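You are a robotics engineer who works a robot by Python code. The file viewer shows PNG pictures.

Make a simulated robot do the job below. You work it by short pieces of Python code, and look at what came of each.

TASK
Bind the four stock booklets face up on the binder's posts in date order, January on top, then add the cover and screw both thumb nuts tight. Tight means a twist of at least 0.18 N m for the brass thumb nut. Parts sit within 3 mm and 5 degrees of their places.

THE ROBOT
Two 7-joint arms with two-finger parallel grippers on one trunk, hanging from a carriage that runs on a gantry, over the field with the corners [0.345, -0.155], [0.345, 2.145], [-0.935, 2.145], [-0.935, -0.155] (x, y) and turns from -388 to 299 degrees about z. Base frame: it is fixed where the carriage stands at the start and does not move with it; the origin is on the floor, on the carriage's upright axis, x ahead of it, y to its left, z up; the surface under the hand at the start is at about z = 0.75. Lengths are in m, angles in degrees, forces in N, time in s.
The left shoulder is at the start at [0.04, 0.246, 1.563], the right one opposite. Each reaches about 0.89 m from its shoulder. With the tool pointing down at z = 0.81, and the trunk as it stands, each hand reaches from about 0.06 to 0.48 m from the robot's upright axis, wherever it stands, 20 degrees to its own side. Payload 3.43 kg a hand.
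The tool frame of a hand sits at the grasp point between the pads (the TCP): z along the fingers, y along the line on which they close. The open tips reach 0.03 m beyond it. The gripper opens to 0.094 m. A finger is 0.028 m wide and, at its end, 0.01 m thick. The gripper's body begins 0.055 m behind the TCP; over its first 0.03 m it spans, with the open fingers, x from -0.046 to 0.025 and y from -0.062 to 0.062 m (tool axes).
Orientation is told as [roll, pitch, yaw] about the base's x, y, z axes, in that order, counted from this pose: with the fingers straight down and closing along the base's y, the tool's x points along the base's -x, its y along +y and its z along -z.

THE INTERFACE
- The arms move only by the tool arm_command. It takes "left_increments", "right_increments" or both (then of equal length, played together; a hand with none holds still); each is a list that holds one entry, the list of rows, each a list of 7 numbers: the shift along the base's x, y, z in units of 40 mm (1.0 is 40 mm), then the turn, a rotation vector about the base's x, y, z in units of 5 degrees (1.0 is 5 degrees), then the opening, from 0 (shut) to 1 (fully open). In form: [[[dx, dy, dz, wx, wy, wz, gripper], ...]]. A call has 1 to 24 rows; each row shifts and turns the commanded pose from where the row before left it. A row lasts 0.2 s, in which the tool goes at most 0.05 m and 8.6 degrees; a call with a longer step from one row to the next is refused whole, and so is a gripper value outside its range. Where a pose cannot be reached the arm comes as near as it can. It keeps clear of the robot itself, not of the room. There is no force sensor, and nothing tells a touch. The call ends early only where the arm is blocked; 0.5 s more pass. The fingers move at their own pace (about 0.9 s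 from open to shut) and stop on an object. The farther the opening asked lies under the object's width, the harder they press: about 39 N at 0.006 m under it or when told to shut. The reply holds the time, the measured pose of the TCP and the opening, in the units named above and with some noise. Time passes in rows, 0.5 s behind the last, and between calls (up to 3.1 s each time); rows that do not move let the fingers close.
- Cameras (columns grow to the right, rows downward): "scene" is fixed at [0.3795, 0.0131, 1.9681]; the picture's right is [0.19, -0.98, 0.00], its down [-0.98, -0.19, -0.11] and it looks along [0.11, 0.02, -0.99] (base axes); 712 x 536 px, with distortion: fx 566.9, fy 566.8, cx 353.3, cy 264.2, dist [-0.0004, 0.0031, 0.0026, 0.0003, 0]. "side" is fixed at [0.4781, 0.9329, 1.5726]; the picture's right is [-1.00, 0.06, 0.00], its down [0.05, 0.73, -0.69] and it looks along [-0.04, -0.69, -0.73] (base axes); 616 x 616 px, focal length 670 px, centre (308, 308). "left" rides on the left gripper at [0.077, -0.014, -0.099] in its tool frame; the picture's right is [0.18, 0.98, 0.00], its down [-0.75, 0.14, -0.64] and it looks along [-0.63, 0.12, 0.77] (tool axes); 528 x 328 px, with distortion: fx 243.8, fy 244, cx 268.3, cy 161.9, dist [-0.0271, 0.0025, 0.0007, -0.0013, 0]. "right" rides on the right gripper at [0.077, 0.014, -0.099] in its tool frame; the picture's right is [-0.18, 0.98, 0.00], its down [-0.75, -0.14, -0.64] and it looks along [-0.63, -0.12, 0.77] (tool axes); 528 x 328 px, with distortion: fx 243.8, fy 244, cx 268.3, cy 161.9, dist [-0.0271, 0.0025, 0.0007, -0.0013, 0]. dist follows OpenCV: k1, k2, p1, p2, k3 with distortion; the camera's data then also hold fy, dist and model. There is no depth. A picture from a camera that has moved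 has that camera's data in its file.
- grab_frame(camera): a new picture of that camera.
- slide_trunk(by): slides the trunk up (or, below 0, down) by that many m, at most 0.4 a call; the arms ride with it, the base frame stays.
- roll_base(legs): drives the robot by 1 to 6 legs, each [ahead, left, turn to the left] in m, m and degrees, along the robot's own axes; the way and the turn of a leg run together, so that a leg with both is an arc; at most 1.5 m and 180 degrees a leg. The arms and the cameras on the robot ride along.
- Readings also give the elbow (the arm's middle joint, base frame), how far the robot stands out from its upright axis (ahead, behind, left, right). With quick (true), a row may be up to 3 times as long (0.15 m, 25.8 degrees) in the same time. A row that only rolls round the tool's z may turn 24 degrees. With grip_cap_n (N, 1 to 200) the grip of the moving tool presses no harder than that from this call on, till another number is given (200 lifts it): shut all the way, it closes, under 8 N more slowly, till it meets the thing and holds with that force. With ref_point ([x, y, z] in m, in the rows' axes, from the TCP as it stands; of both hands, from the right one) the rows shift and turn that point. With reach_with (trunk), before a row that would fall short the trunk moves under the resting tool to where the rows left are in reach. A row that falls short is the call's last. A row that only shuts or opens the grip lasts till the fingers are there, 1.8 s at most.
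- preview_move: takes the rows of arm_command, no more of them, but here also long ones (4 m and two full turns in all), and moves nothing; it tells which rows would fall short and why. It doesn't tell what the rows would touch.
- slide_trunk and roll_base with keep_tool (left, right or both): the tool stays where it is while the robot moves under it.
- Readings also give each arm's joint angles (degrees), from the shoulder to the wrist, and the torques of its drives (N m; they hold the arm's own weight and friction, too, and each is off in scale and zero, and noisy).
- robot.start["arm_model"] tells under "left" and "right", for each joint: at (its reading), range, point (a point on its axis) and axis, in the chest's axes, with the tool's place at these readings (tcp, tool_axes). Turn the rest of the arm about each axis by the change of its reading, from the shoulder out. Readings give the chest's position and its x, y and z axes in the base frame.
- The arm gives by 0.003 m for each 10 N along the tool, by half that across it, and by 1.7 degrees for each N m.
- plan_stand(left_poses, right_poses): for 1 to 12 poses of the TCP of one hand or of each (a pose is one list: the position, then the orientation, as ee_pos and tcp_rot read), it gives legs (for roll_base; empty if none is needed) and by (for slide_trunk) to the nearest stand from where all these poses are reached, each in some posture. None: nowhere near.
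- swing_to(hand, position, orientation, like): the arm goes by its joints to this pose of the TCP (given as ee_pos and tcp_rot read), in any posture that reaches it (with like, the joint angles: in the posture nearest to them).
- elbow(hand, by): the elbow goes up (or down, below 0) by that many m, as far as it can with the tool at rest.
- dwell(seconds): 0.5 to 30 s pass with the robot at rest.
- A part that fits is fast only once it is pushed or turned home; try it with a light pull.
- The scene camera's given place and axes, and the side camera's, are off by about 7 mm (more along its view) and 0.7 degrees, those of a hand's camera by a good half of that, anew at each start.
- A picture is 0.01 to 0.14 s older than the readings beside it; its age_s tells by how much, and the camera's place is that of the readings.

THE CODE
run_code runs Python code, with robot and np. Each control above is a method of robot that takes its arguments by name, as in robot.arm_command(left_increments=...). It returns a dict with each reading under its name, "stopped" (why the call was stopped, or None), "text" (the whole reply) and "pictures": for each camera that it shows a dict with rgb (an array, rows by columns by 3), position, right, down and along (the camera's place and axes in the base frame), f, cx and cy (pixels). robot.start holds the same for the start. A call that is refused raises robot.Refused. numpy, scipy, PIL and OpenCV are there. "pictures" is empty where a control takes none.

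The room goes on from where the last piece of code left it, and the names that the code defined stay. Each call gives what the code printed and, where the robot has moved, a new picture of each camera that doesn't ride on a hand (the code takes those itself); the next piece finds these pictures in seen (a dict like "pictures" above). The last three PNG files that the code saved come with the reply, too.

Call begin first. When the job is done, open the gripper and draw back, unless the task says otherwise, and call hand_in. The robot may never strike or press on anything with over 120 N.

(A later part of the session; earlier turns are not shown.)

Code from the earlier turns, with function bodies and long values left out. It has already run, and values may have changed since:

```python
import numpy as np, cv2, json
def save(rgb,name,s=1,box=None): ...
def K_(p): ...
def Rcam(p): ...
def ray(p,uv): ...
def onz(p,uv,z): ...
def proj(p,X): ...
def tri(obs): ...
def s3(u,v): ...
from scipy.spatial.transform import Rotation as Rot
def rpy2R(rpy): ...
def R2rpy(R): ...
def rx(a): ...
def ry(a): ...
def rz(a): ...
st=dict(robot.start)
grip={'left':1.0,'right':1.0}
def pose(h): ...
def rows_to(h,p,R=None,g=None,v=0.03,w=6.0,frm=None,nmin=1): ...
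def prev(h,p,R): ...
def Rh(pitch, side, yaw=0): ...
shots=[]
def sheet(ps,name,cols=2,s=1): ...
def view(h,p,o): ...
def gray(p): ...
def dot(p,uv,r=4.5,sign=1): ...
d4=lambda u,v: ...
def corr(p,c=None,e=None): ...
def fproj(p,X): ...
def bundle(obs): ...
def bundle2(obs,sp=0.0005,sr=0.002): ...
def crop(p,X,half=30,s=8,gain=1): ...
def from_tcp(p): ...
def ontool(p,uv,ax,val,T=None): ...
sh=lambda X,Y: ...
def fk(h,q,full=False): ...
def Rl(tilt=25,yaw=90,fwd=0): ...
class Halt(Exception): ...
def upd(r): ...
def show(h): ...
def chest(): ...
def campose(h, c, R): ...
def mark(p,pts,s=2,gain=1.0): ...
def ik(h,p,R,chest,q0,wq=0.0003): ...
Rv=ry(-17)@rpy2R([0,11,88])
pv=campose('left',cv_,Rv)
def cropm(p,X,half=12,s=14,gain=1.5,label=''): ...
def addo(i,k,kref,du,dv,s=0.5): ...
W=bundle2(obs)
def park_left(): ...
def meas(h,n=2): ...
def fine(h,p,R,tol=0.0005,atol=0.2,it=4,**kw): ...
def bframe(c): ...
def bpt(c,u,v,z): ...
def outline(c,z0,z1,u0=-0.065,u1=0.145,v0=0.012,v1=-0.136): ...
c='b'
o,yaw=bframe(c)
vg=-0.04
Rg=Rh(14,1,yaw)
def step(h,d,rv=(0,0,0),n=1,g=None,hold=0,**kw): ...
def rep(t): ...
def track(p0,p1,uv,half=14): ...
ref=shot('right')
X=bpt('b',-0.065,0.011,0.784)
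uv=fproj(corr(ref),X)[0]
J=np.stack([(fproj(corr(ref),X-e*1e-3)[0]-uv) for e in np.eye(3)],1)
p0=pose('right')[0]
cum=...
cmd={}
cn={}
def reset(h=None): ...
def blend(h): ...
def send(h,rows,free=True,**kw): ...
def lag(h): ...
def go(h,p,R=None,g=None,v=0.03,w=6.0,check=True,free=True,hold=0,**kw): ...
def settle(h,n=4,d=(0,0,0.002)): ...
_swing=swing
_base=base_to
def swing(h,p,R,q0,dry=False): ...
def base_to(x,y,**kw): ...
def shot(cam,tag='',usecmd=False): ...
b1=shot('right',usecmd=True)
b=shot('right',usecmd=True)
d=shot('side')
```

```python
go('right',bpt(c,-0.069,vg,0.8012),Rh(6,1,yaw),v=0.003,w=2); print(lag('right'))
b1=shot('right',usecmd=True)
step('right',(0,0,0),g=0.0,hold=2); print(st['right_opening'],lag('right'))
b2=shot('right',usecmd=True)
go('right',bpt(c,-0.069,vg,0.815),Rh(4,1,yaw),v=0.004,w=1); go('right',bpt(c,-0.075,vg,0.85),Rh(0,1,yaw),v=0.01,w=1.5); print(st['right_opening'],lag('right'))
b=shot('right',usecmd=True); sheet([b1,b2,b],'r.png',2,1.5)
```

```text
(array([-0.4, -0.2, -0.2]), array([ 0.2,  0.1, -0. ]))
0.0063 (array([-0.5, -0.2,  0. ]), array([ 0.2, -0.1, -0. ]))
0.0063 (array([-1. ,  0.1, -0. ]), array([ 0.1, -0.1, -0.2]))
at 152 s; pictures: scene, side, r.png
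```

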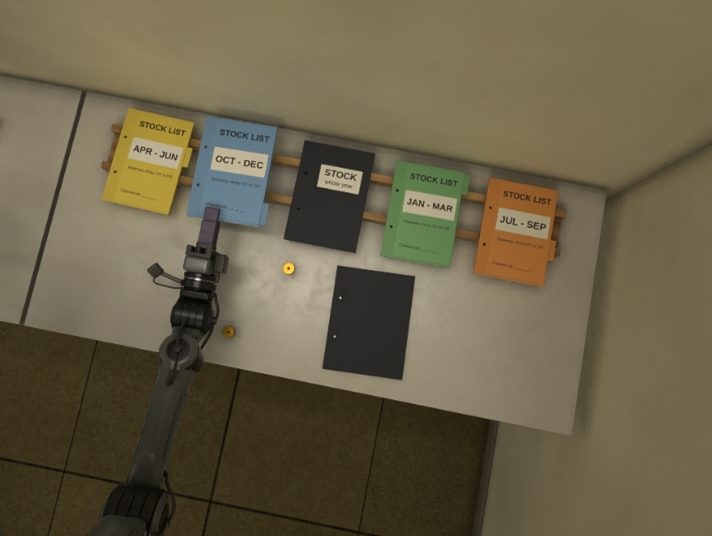

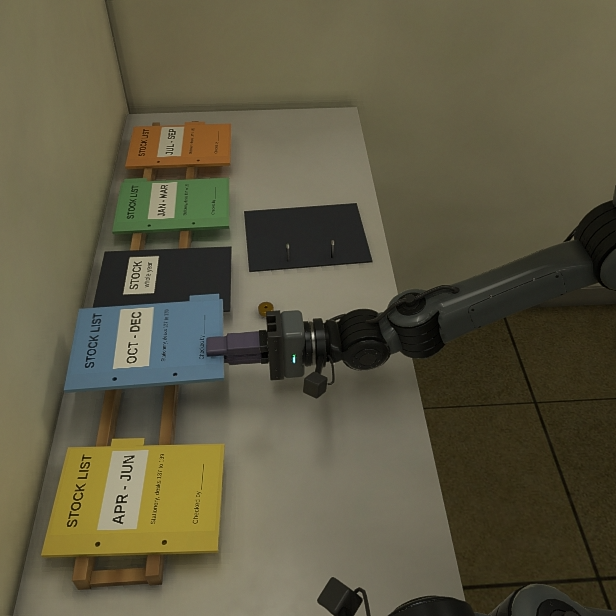

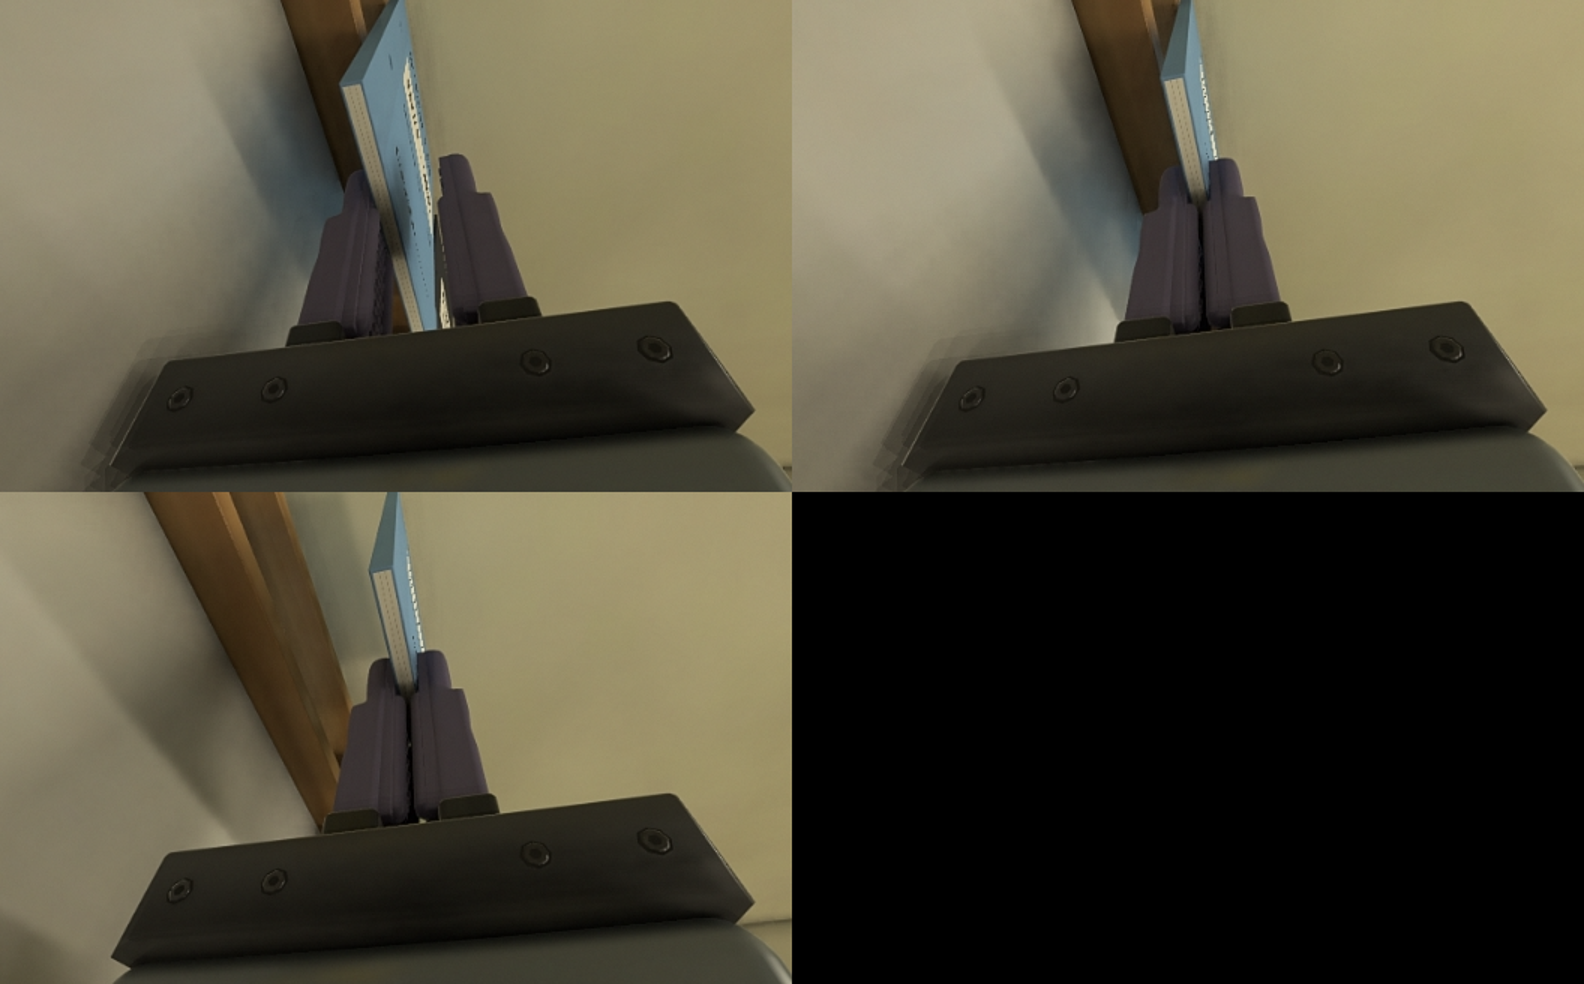

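```python
go('right',[0.36,0.285,0.86],Rh(0,1,3.1),v=0.02)
base_to(-0.08,0.16); show('right')
go('right',[0.305,-0.045,0.84],Rh(0,1,3.1),v=0.02); go('right',[0.305,-0.045,0.808],v=0.01); show('right')
def view_left():
    go('left',pv+[0,0.04,0.025],Rv); go('left',pv,Rv,v=0.012); upd(robot.dwell(seconds=1)); show('left')
view_left()
a=shot('left'); b=shot('right')
save(mark(a,W.values(),2.5),'l.png'); save(mark(b,W.values()),'r.png')
```

```text
base [-0.0838, 0.1598, 0.4] [-0.082   0.1622  1.3297] [0.625, 0.182, 0.348, 0.309]
right [0.3144, -0.0823, 0.8585] [90.0, 0.0, -87.0] open 0.0063 q [-32.5, 2.1, 0.0, 100.0, -1.7, 22.5, 91.1] elbow [-0.1953, -0.0969, 1.0272] t 157.6
right [0.3052, -0.0441, 0.809] [90.0, 0.0, -87.0] open 0.0063 q [-29.3, -1.1, -3.1, 88.8, -0.7, 30.3, 87.3] elbow [-0.1785, -0.077, 1.0194] t 160.4
left [0.4324, 0.0998, 0.8624] [-17.3, 9.7, 84.7] open 0.094 q [17.2, -9.3, -31.6, 78.9, -8.3, -78.3, 127.2] elbow [0.0807, 0.3372, 1.0213] t 166.8
at 167 s; pictures: scene, side, l.png, r.png
```

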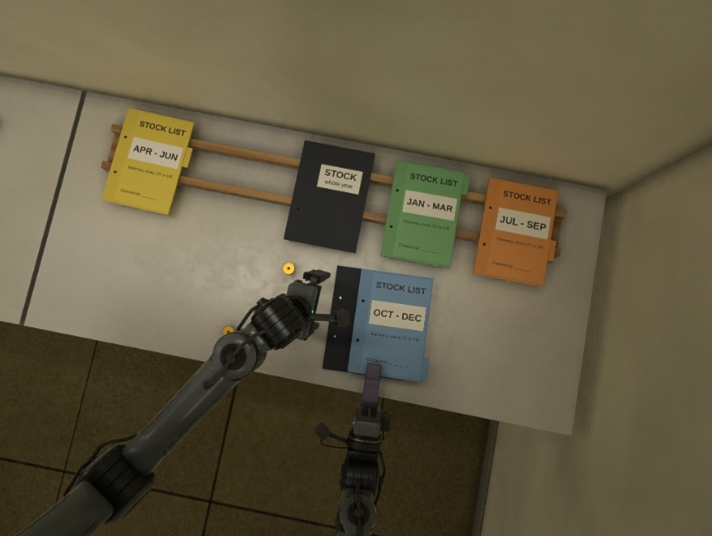

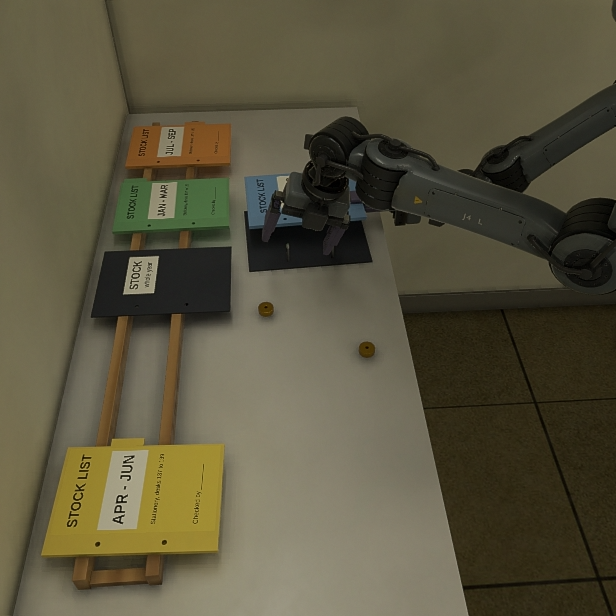

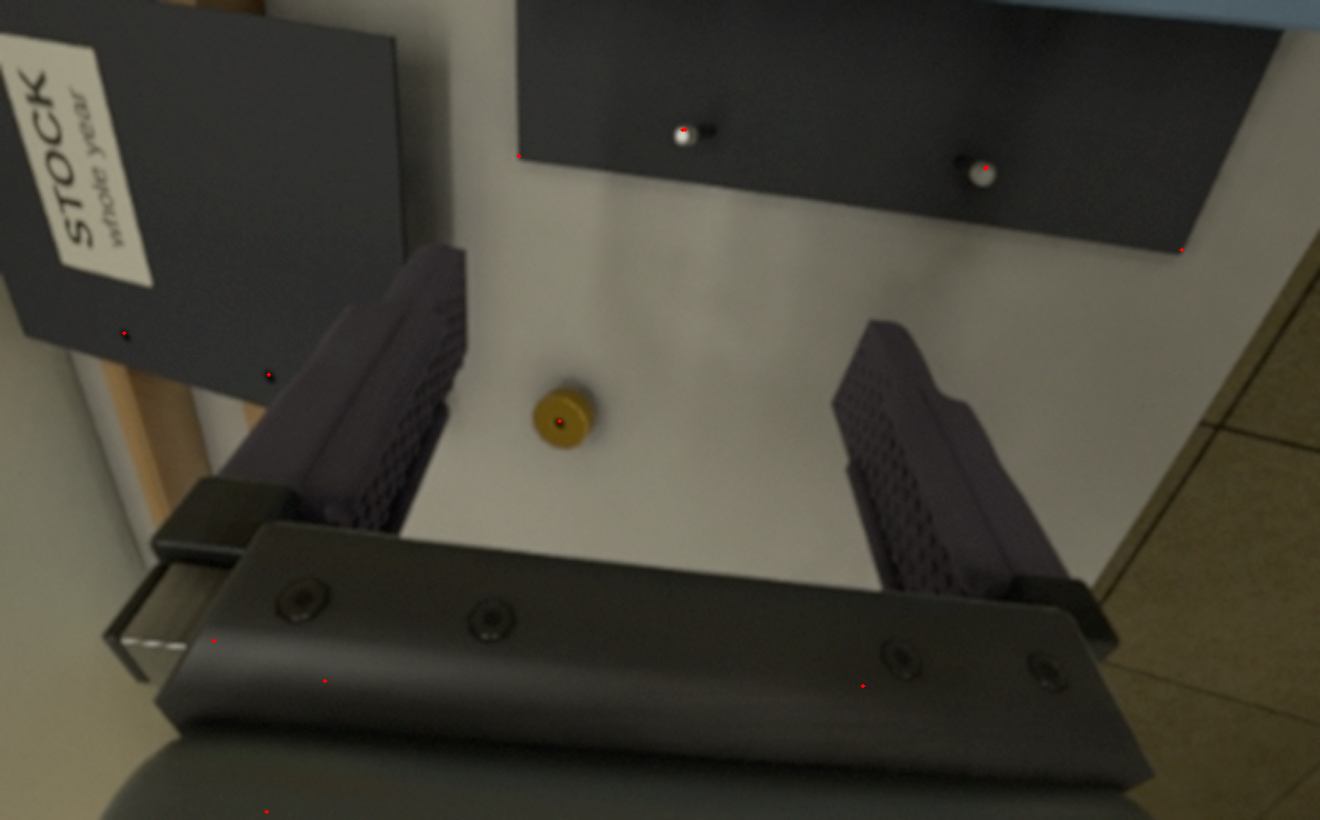

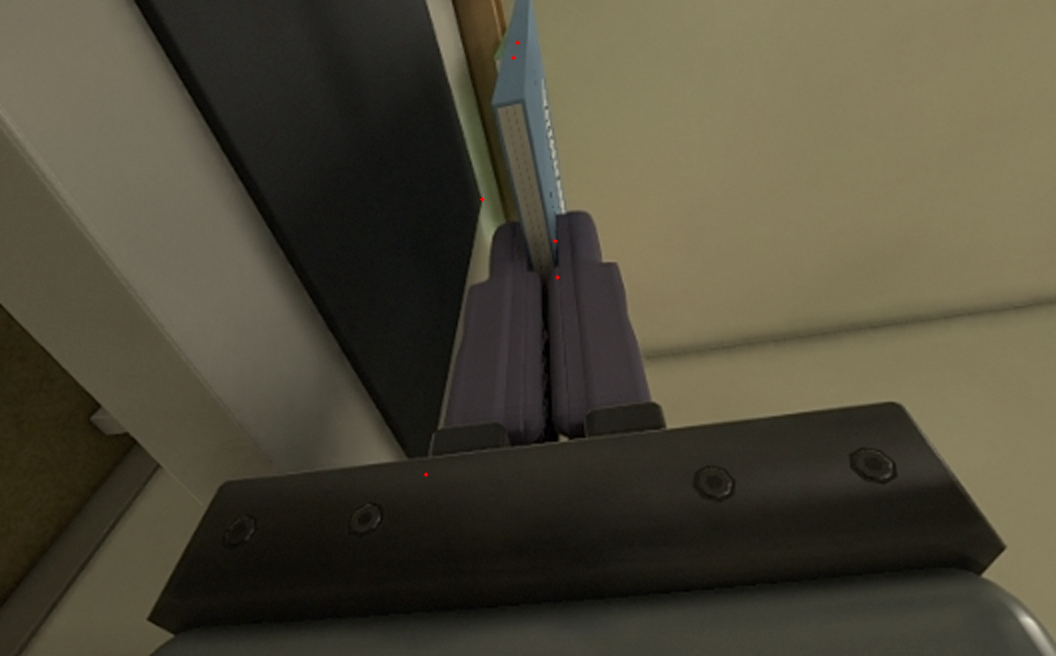

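```python
def blob(p,uv,r=7.5,frac=0.35):
    g=gray(p); uv=np.array(uv,float)
    for _ in range(5):
        x0,y0=np.round(uv).astype(int); n=int(r+4)
        ys,xs=np.mgrid[max(0,y0-n):y0+n+1,x0-n:x0+n+1]
        d=np.hypot(xs-uv[0],ys-uv[1]); G=g[ys,xs]
        bg=np.median(G[(d>r)&(d<r+3)]); hi=np.median(G[(d>2.5)&(d<4)])
        w=np.clip(((G-bg)/(hi-bg)-0.15)/0.5,0,1)*(d<=r)
        uv=np.array([(w*xs).sum(),(w*ys).sum()])/w.sum()
    return uv
REF=a; Q=corr(REF)
tips=[blob(REF,fproj(Q,W[k])[0]+[0,1.5]) for k in('t2','t1')]
T=np.array([onz(Q,u,0.789) for u in tips]); print(tips,T,np.linalg.norm(T[1]-T[0]))
ypost=np.degrees(np.arctan2(*(T[1]-T[0])[[1,0]])); print(ypost)
def tcp_for(u,v,z,yw=None):
    yw=ypost if yw is None else yw
    p=T[0]+rz(yw)@[u,v,0]; p[2]=z; return p
go('right',tcp_for(-0.069,-0.04,0.807),Rh(0,1,ypost),v=0.01); upd(robot.dwell(seconds=0.5))
def holes(a,ztop,r=6.5,verbose=True):
    U=[dot(a,fproj(Q,[t[0],t[1],ztop])[0],r) for t in T]
    H=np.array([onz(Q,u,ztop) for u in U]); L=np.linalg.norm(H[1]-H[0])
    zfit=Q['position'][2]-(Q['position'][2]-ztop)*0.08/L
    e=(T-H)[:,:2].mean(0); yh=np.degrees(np.arctan2(*(H[1]-H[0])[[1,0]]))
    drift=[(track(REF,a,fproj(Q,W[k])[0],10)-fproj(Q,W[k])[0]).round(2) for k in('nA','cn')]
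    if verbose: print('hole->post mm',((T-H)[:,:2]*1e3).round(2).tolist(),'mean',(e*1e3).round(2),'dyaw',round(ypost-yh,2),'spacing',round(L,4),'zfit',round(zfit,4),'drift',drift)
    return e,ypost-yh,H,U
a=shot('left'); b=shot('right',usecmd=True)
e,dy,H,U=holes(a,0.810)
save(mark(a,H,2.5),'l.png'); save(crop(b,[255,50],50,9,1.4),'r.png')
sheet([cropm(REF,u) for u in tips]+[cropm(a,u) for u in U],'c.png',4)
```

```text
[array([392.695 ,  69.2972]), array([273.2037,  53.892 ])] [[0.373  0.0493 0.789 ]
 [0.4537 0.0536 0.789 ]] 0.08080358379873723
3.0927938010807505
hole->post mm [[-2.75, -2.8], [-2.5, -2.8]] mean [-2.63 -2.8 ] dyaw -0.01 spacing 0.0805 zfit 0.8111 drift [array([ 0.01, -0.13]), array([ 0.04, -0.04])]
at 169 s; pictures: scene, side, l.png, r.png, c.png
```

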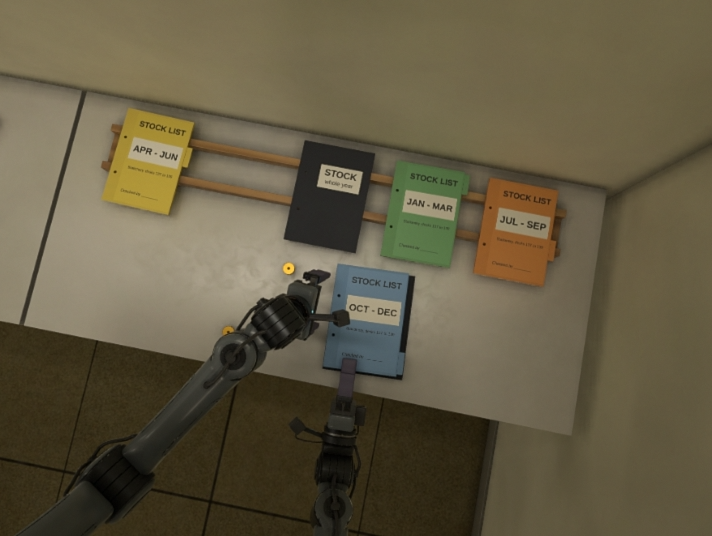

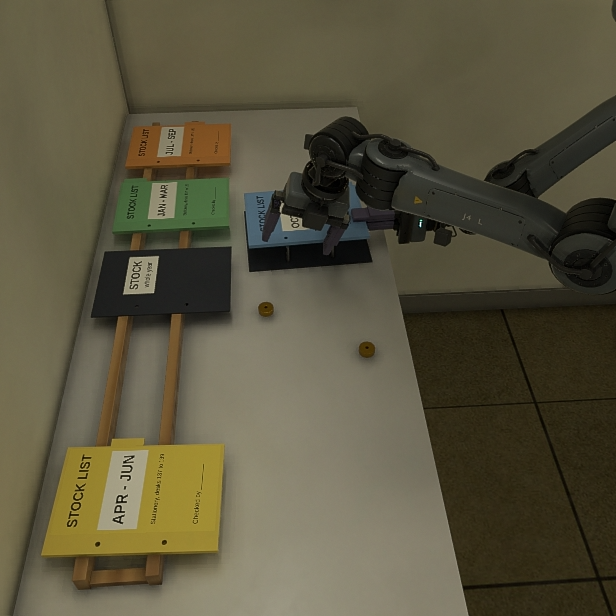

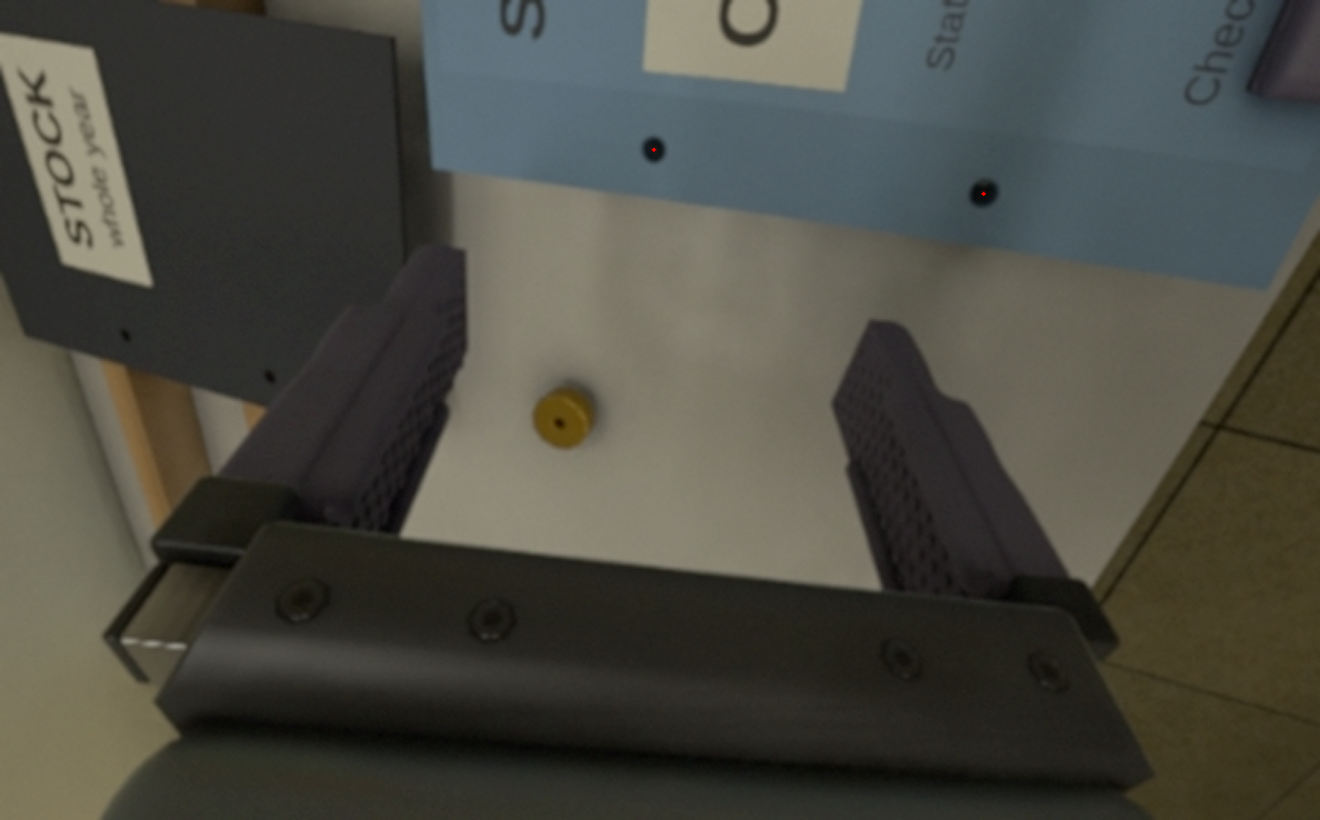

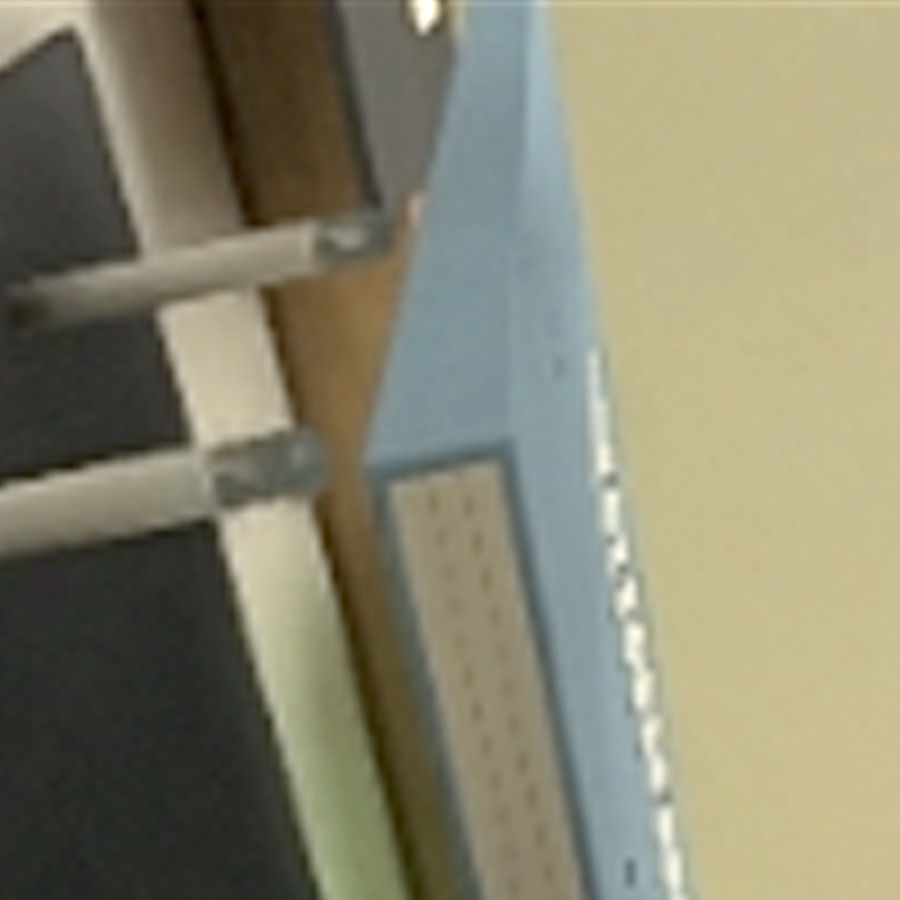

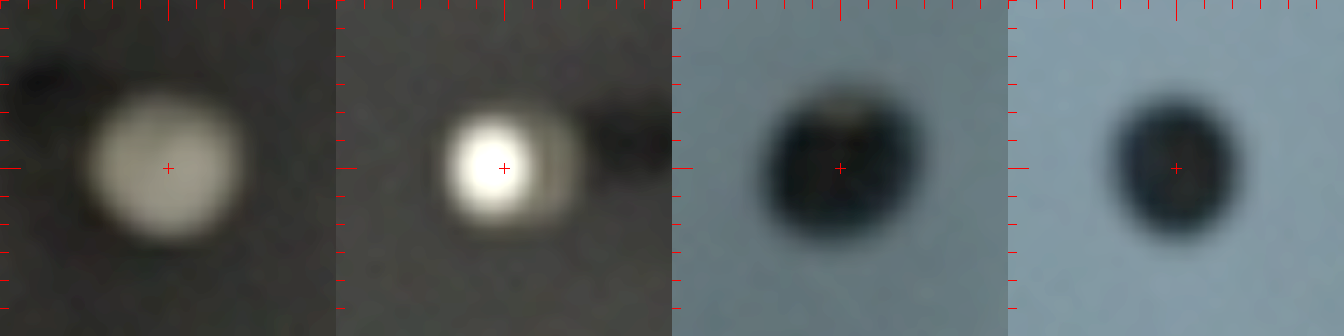

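```python
def blob(p,uv,r=7.5):
    g=gray(p); uv=np.array(uv,float)
    for _ in range(5):
        x0,y0=np.round(uv).astype(int); n=int(r+4)
        ys,xs=np.mgrid[max(0,y0-n):y0+n+1,x0-n:x0+n+1]
        d=np.hypot(xs-uv[0],ys-uv[1]); G=g[ys,xs]
        bg=np.median(G[(d>r)&(d<r+3)]); hi=np.percentile(G[d<3.6],15)
        w=np.clip(((G-bg)/(hi-bg)-0.2)/0.5,0,1)*(d<=r)
        uv=np.array([(w*xs).sum(),(w*ys).sum()])/w.sum()
    return uv
tips=[blob(REF,u) for u in tips]; T=np.array([onz(Q,u,0.789) for u in tips]); print(tips,T,np.linalg.norm(T[1]-T[0]))
ypost=np.degrees(np.arctan2(*(T[1]-T[0])[[1,0]]))
def cdot(p,uv,r=7.0):
    I=np.asarray(p['rgb']).astype(float); uv=np.array(uv,float); gy=np.array([1,.97,.85]); gy/=np.linalg.norm(gy)
    for _ in range(6):
        x0,y0=np.round(uv).astype(int); n=int(r+4)
        ys,xs=np.mgrid[max(0,y0-n):y0+n+1,x0-n:x0+n+1]
        d=np.hypot(xs-uv[0],ys-uv[1]); C=I[ys,xs]
        bg=np.median(C[(d>r)&(d<r+2.5)],0); ax=bg-gy*(bg@gy)
        w=np.clip((1-(C@ax)/(ax@ax)-0.2)/0.5,0,1)*(d<=r)
        uv=np.array([(w*xs).sum(),(w*ys).sum()])/w.sum()
    return uv
def holes(a,ztop,f=cdot,off=(0,0)):
    U=[f(a,fproj(Q,[t[0]+off[0],t[1]+off[1],ztop])[0],7.0) for t in T]
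    H=np.array([onz(Q,u,ztop) for u in U]); L=np.linalg.norm(H[1]-H[0])
    zfit=Q['position'][2]-(Q['position'][2]-ztop)*0.08/L
    e=(T-H)[:,:2].mean(0); yh=np.degrees(np.arctan2(*(H[1]-H[0])[[1,0]]))
    drift=[(track(REF,a,fproj(Q,W[k])[0],10)-fproj(Q,W[k])[0]).round(2) for k in('nA','cn')]
    print('hole->post mm',((T-H)[:,:2]*1e3).round(2).tolist(),'mean',(e*1e3).round(2),'dyaw',round(ypost-yh,2),'spacing',round(L,4),'zfit',round(zfit,4),'drift',drift)
    return e,ypost-yh,H,U
def correct(e,dyaw,z,H):
    p,R=cmd['right']; m=H.mean(0); p2=m+rz(dyaw)@(p-m)+[e[0],e[1],0]; p2[2]=z
    go('right',p2,rz(dyaw)@R,v=0.004,free=False,check=False); upd(robot.dwell(seconds=0.5))
e,dy,H,U=holes(a,0.811)
correct(e,dy,0.801,H)
a=shot('left'); b=shot('right',usecmd=True); e,dy,H,U=holes(a,0.805); holes(a,0.805,dot)
sheet([cropm(a,u) for u in U]+[crop(b,[255,40],28,6,1.4)],'c.png',3,1.5)
```

```text
[array([392.6849,  69.3103]), array([273.2927,  53.89  ])] [[0.373  0.0493 0.789 ]
 [0.4536 0.0536 0.789 ]] 0.08073553102090678
hole->post mm [[-3.11, -2.51], [-2.19, -2.7]] mean [-2.65 -2.61] dyaw -0.17 spacing 0.0798 zfit 0.8107 drift [array([ 0.01, -0.13]), array([ 0.04, -0.04])]
hole->post mm [[-0.67, -0.27], [0.39, -0.33]] mean [-0.14 -0.3 ] dyaw -0.09 spacing 0.0797 zfit 0.8043 drift [array([ 0.27, -0.27]), array([ 0.  , -0.23])]
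hole->post mm [[0.02, -0.52], [-0.16, -0.59]] mean [-0.07 -0.56] dyaw -0.04 spacing 0.0809 zfit 0.8069 drift [array([ 0.27, -0.27]), array([ 0.  , -0.23])]
at 170 s; pictures: scene, side, c.png
```

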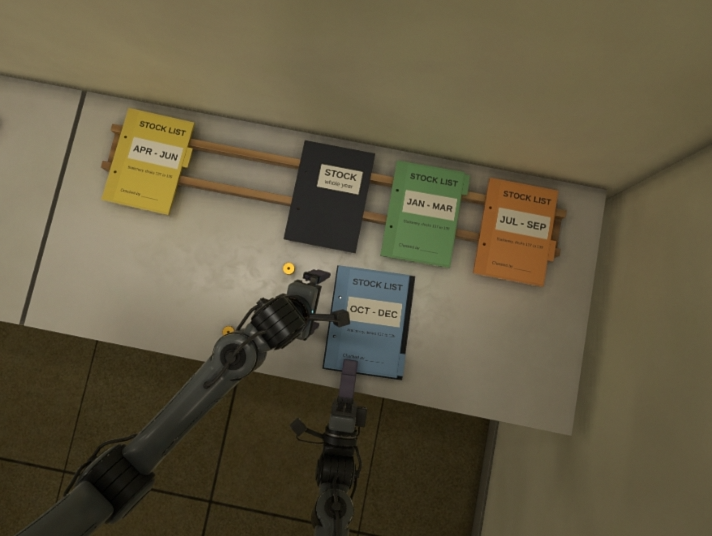

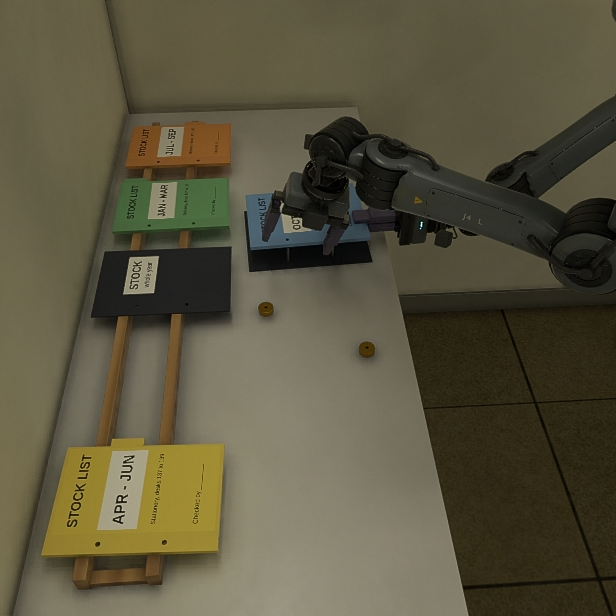

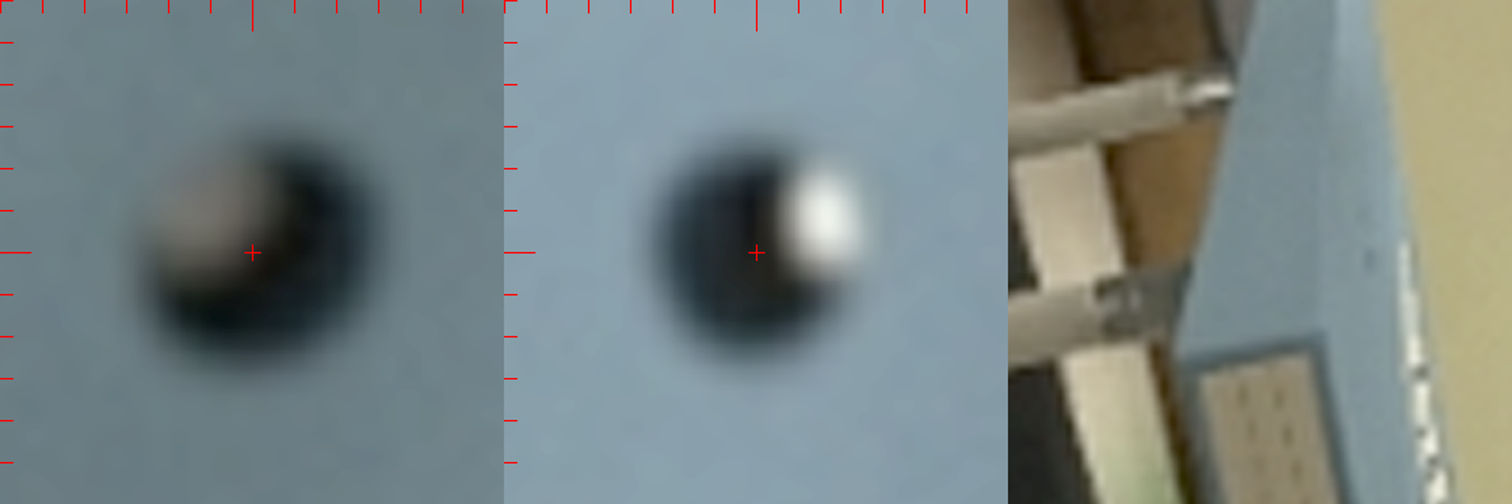

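```python
correct([-0.0001,-0.0002],0,0.794,H); print(lag('right'))
a1=shot('left'); b1=shot('right',usecmd=True); e,dy,H,U=holes(a1,0.7975)
ims=[cropm(a1,u) for u in U]+[crop(b1,[255,40],28,6,1.4)]
if np.abs(e).max()<0.0008:
    correct([0,0],0,0.786,H); print(lag('right'))
    a=shot('left'); b=shot('right',usecmd=True); e,dy,H,U=holes(a,0.7895)
    ims+=[cropm(a,u) for u in U]+[crop(b,[255,40],28,6,1.4)]
sheet(ims,'c.png',3,1.5)
```

```text
(array([0.6, 1. , 0.9]), array([-0. ,  0.1,  0.3]))
hole->post mm [[0.09, -0.33], [0.62, -0.37]] mean [ 0.35 -0.35] dyaw -0.05 spacing 0.0802 zfit 0.798 drift [array([ 0.35, -0.43]), array([-0.02, -0.3 ])]
(array([1.2, 1.3, 0.1]), array([-0. ,  0.1,  0.3]))
hole->post mm [[-0.29, -0.02], [0.11, 0.03]] mean [-0.09  0.  ] dyaw 0.02 spacing 0.0803 zfit 0.7902 drift [array([ 0.38, -0.49]), array([-0.02, -0.33])]
at 173 s; pictures: scene, side, c.png
```

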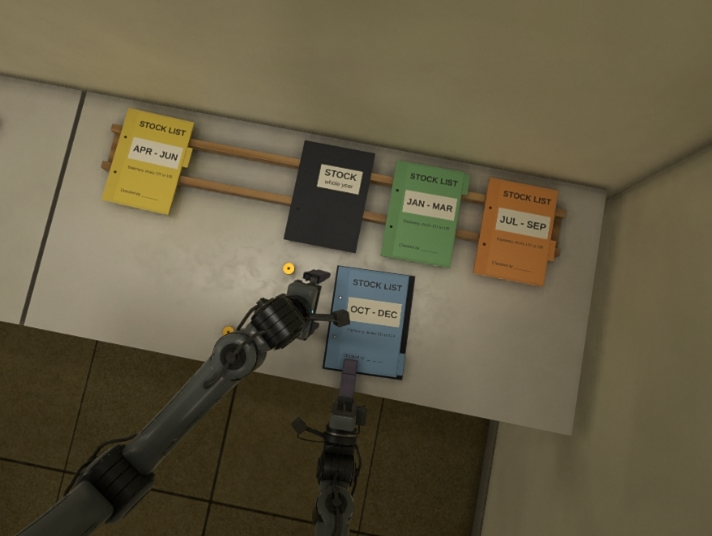

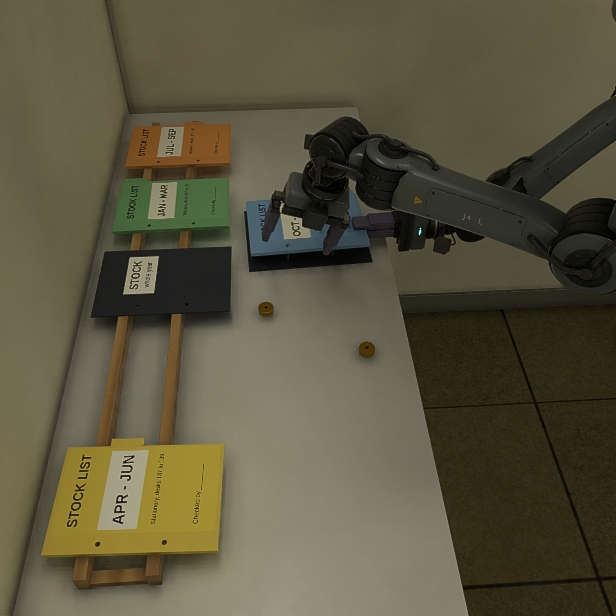

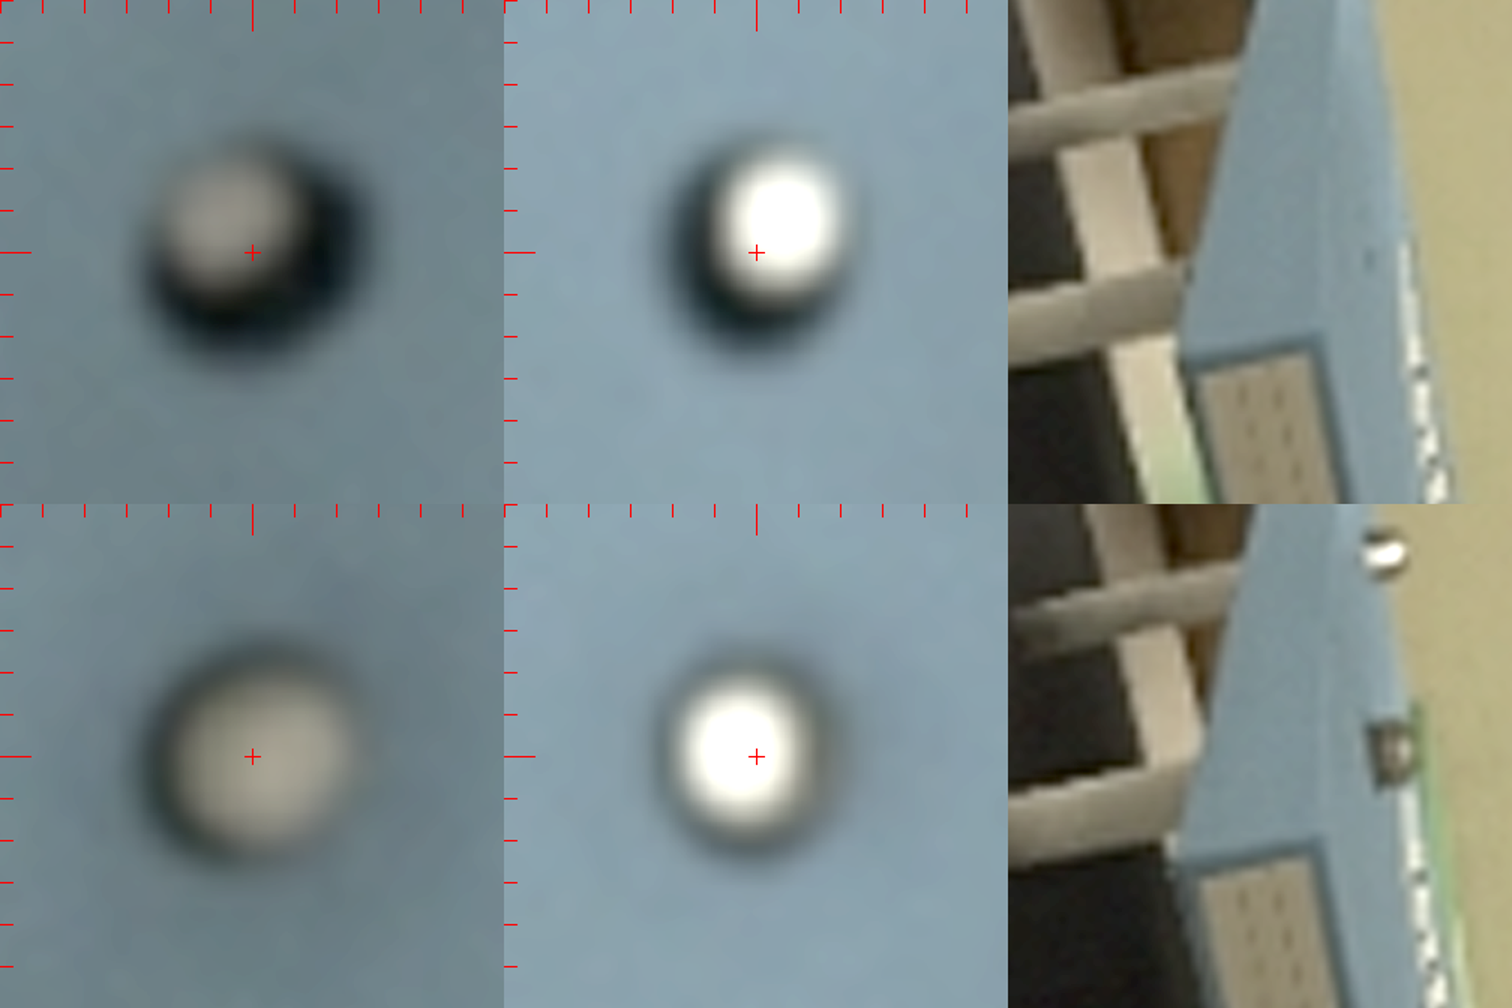

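```python
def binder_check(a):
    return [(track(REF,a,fproj(Q,W[k])[0],8)-fproj(Q,W[k])[0]).round(1) for k in('FL','NL')]
correct([0,0],0,0.774,H); print(lag('right'))
b0=shot('right')
step('right',(0,0,0),g=0.14,hold=3); print(st['right_opening'],lag('right'))
b1=shot('right'); a1=shot('left')
back=lambda d,dz=0: cmd['right'][0]+rz(ypost)@[-d,0,dz]
go('right',back(0.015,-0.001),v=0.003,free=False); b2=shot('right')
go('right',back(0.025),v=0.003,free=False); upd(robot.dwell(seconds=0.5)); b3=shot('right'); a=shot('left')
print(binder_check(a)); sheet([b0,b1,b2,b3,a1,a],'c.png',2,1.5)
```

```text
(array([-0.6,  1.4,  0.4]), array([-0. ,  0.1,  0.3]))
0.0134 (array([1. , 0.5, 0.4]), array([-0. ,  0.2,  0.2]))
[array([3.9, 1.2]), array([-18. ,  -3.4])]
at 180 s; pictures: scene, side, c.png
```

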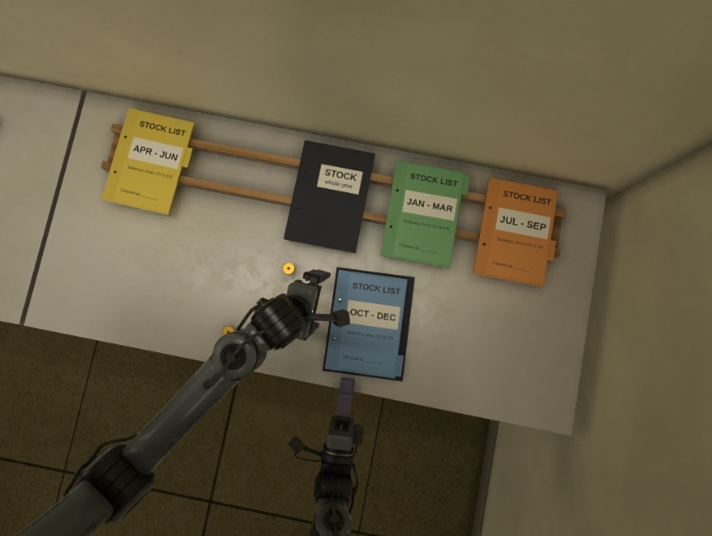

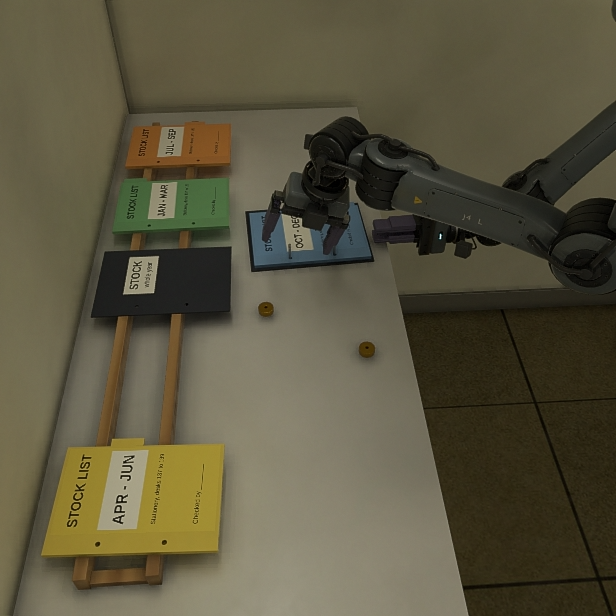

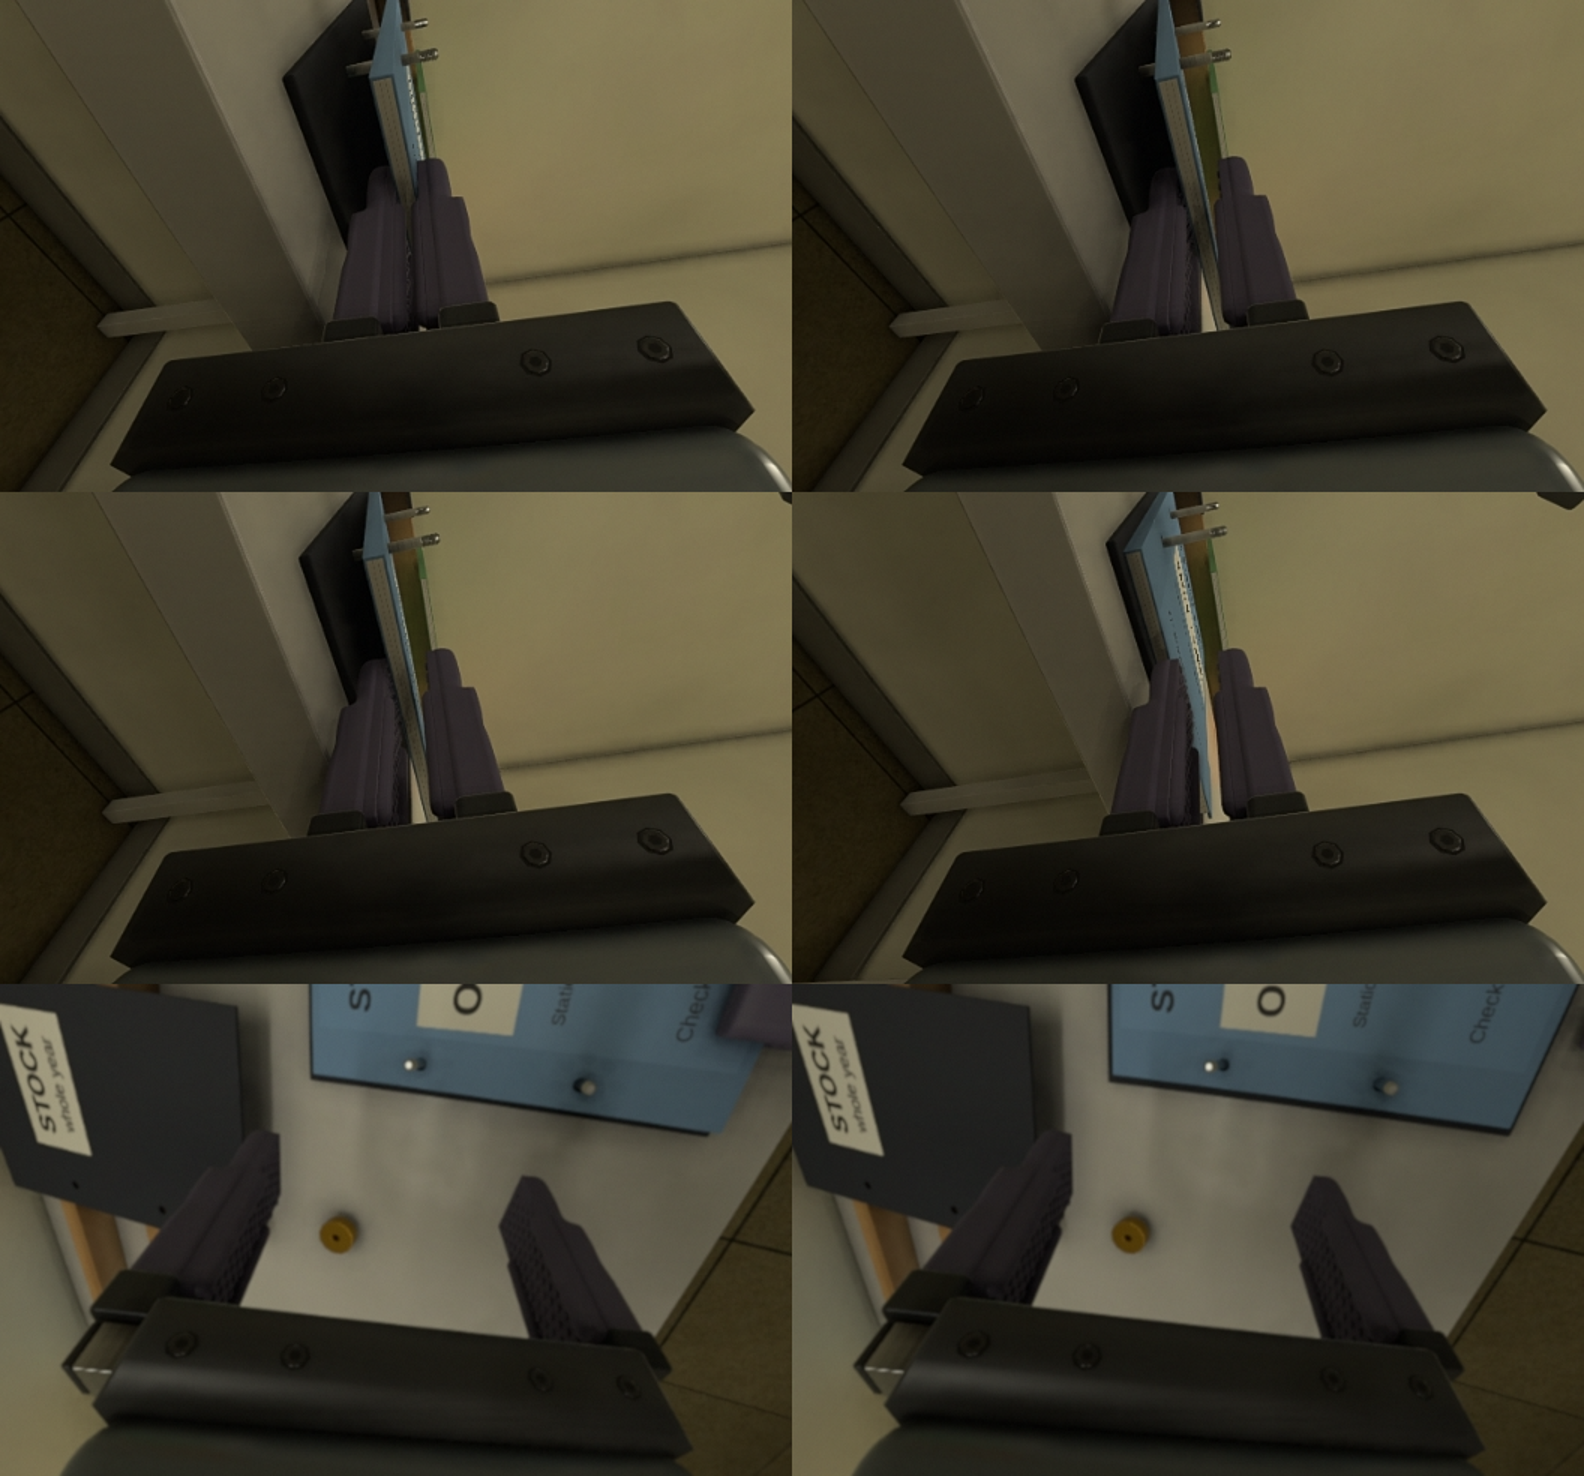

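```python
def leave():
    p,R=cmd['right']; go('right',[p[0]-0.005,p[1],0.87],g=0.25,v=0.025); park_left()
def approach(c,vg,by,zt=0.7876,z0=0.781,u0=-0.065,h=0.789,pitch=14,bx=-0.04):
    o,yaw=bframe(c); Rg=Rh(pitch,1,yaw)
    go('right',[chest()[0]+0.50,chest()[1]-0.22,0.88],Rg)
    base_to(bx,by); show('right')
    go('right',bpt(c,u0-0.047,vg,0.86),Rg); go('right',bpt(c,u0-0.043,vg,0.815),Rg,v=0.02); settle('right',4)
    go('right',bpt(c,u0-0.038,vg,h),Rg,v=0.008); show('right'); print(lag('right'))
    b=shot('right',usecmd=True); save(mark(b,outline(c,z0,zt-0.0005,u0),2,1.3),'r.png')
leave()
c='o'; vg=-0.04; approach(c,vg,0.03)
```

```text
left ik [  0.   5.   0. 110.  10. -60.  60.] 0.0 elbow [-0.01  0.44  0.99]
left [0.4829, 0.4708, 0.967] [-45.6, -24.3, 78.7] open 0.094 q [0.5, 5.8, -1.0, 109.7, 9.7, -60.4, 60.9] elbow [-0.0115, 0.439, 0.9912] t 184.0
base [-0.0383, 0.0311, -0.0] [-0.0387  0.0328  1.33  ] [0.628, 0.097, 0.344, 0.307]
right [0.4622, -0.1847, 0.8803] [75.9, -0.1, -90.3] open 0.0233 q [-19.1, -4.0, -1.1, 102.4, 1.4, -7.5, 85.8] elbow [-0.0779, -0.1892, 1.0006] t 187.5
right [0.5188, -0.261, 0.7891] [75.9, -0.1, -90.3] open 0.0233 q [-4.4, 2.6, 5.4, 73.8, -5.1, 6.4, 91.2] elbow [0.0052, -0.2283, 0.9904] t 193.3
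(array([-0.3,  0.6,  0.1]), array([-0.1,  0.1,  0. ]))
at 193 s; pictures: scene, side, r.png
```

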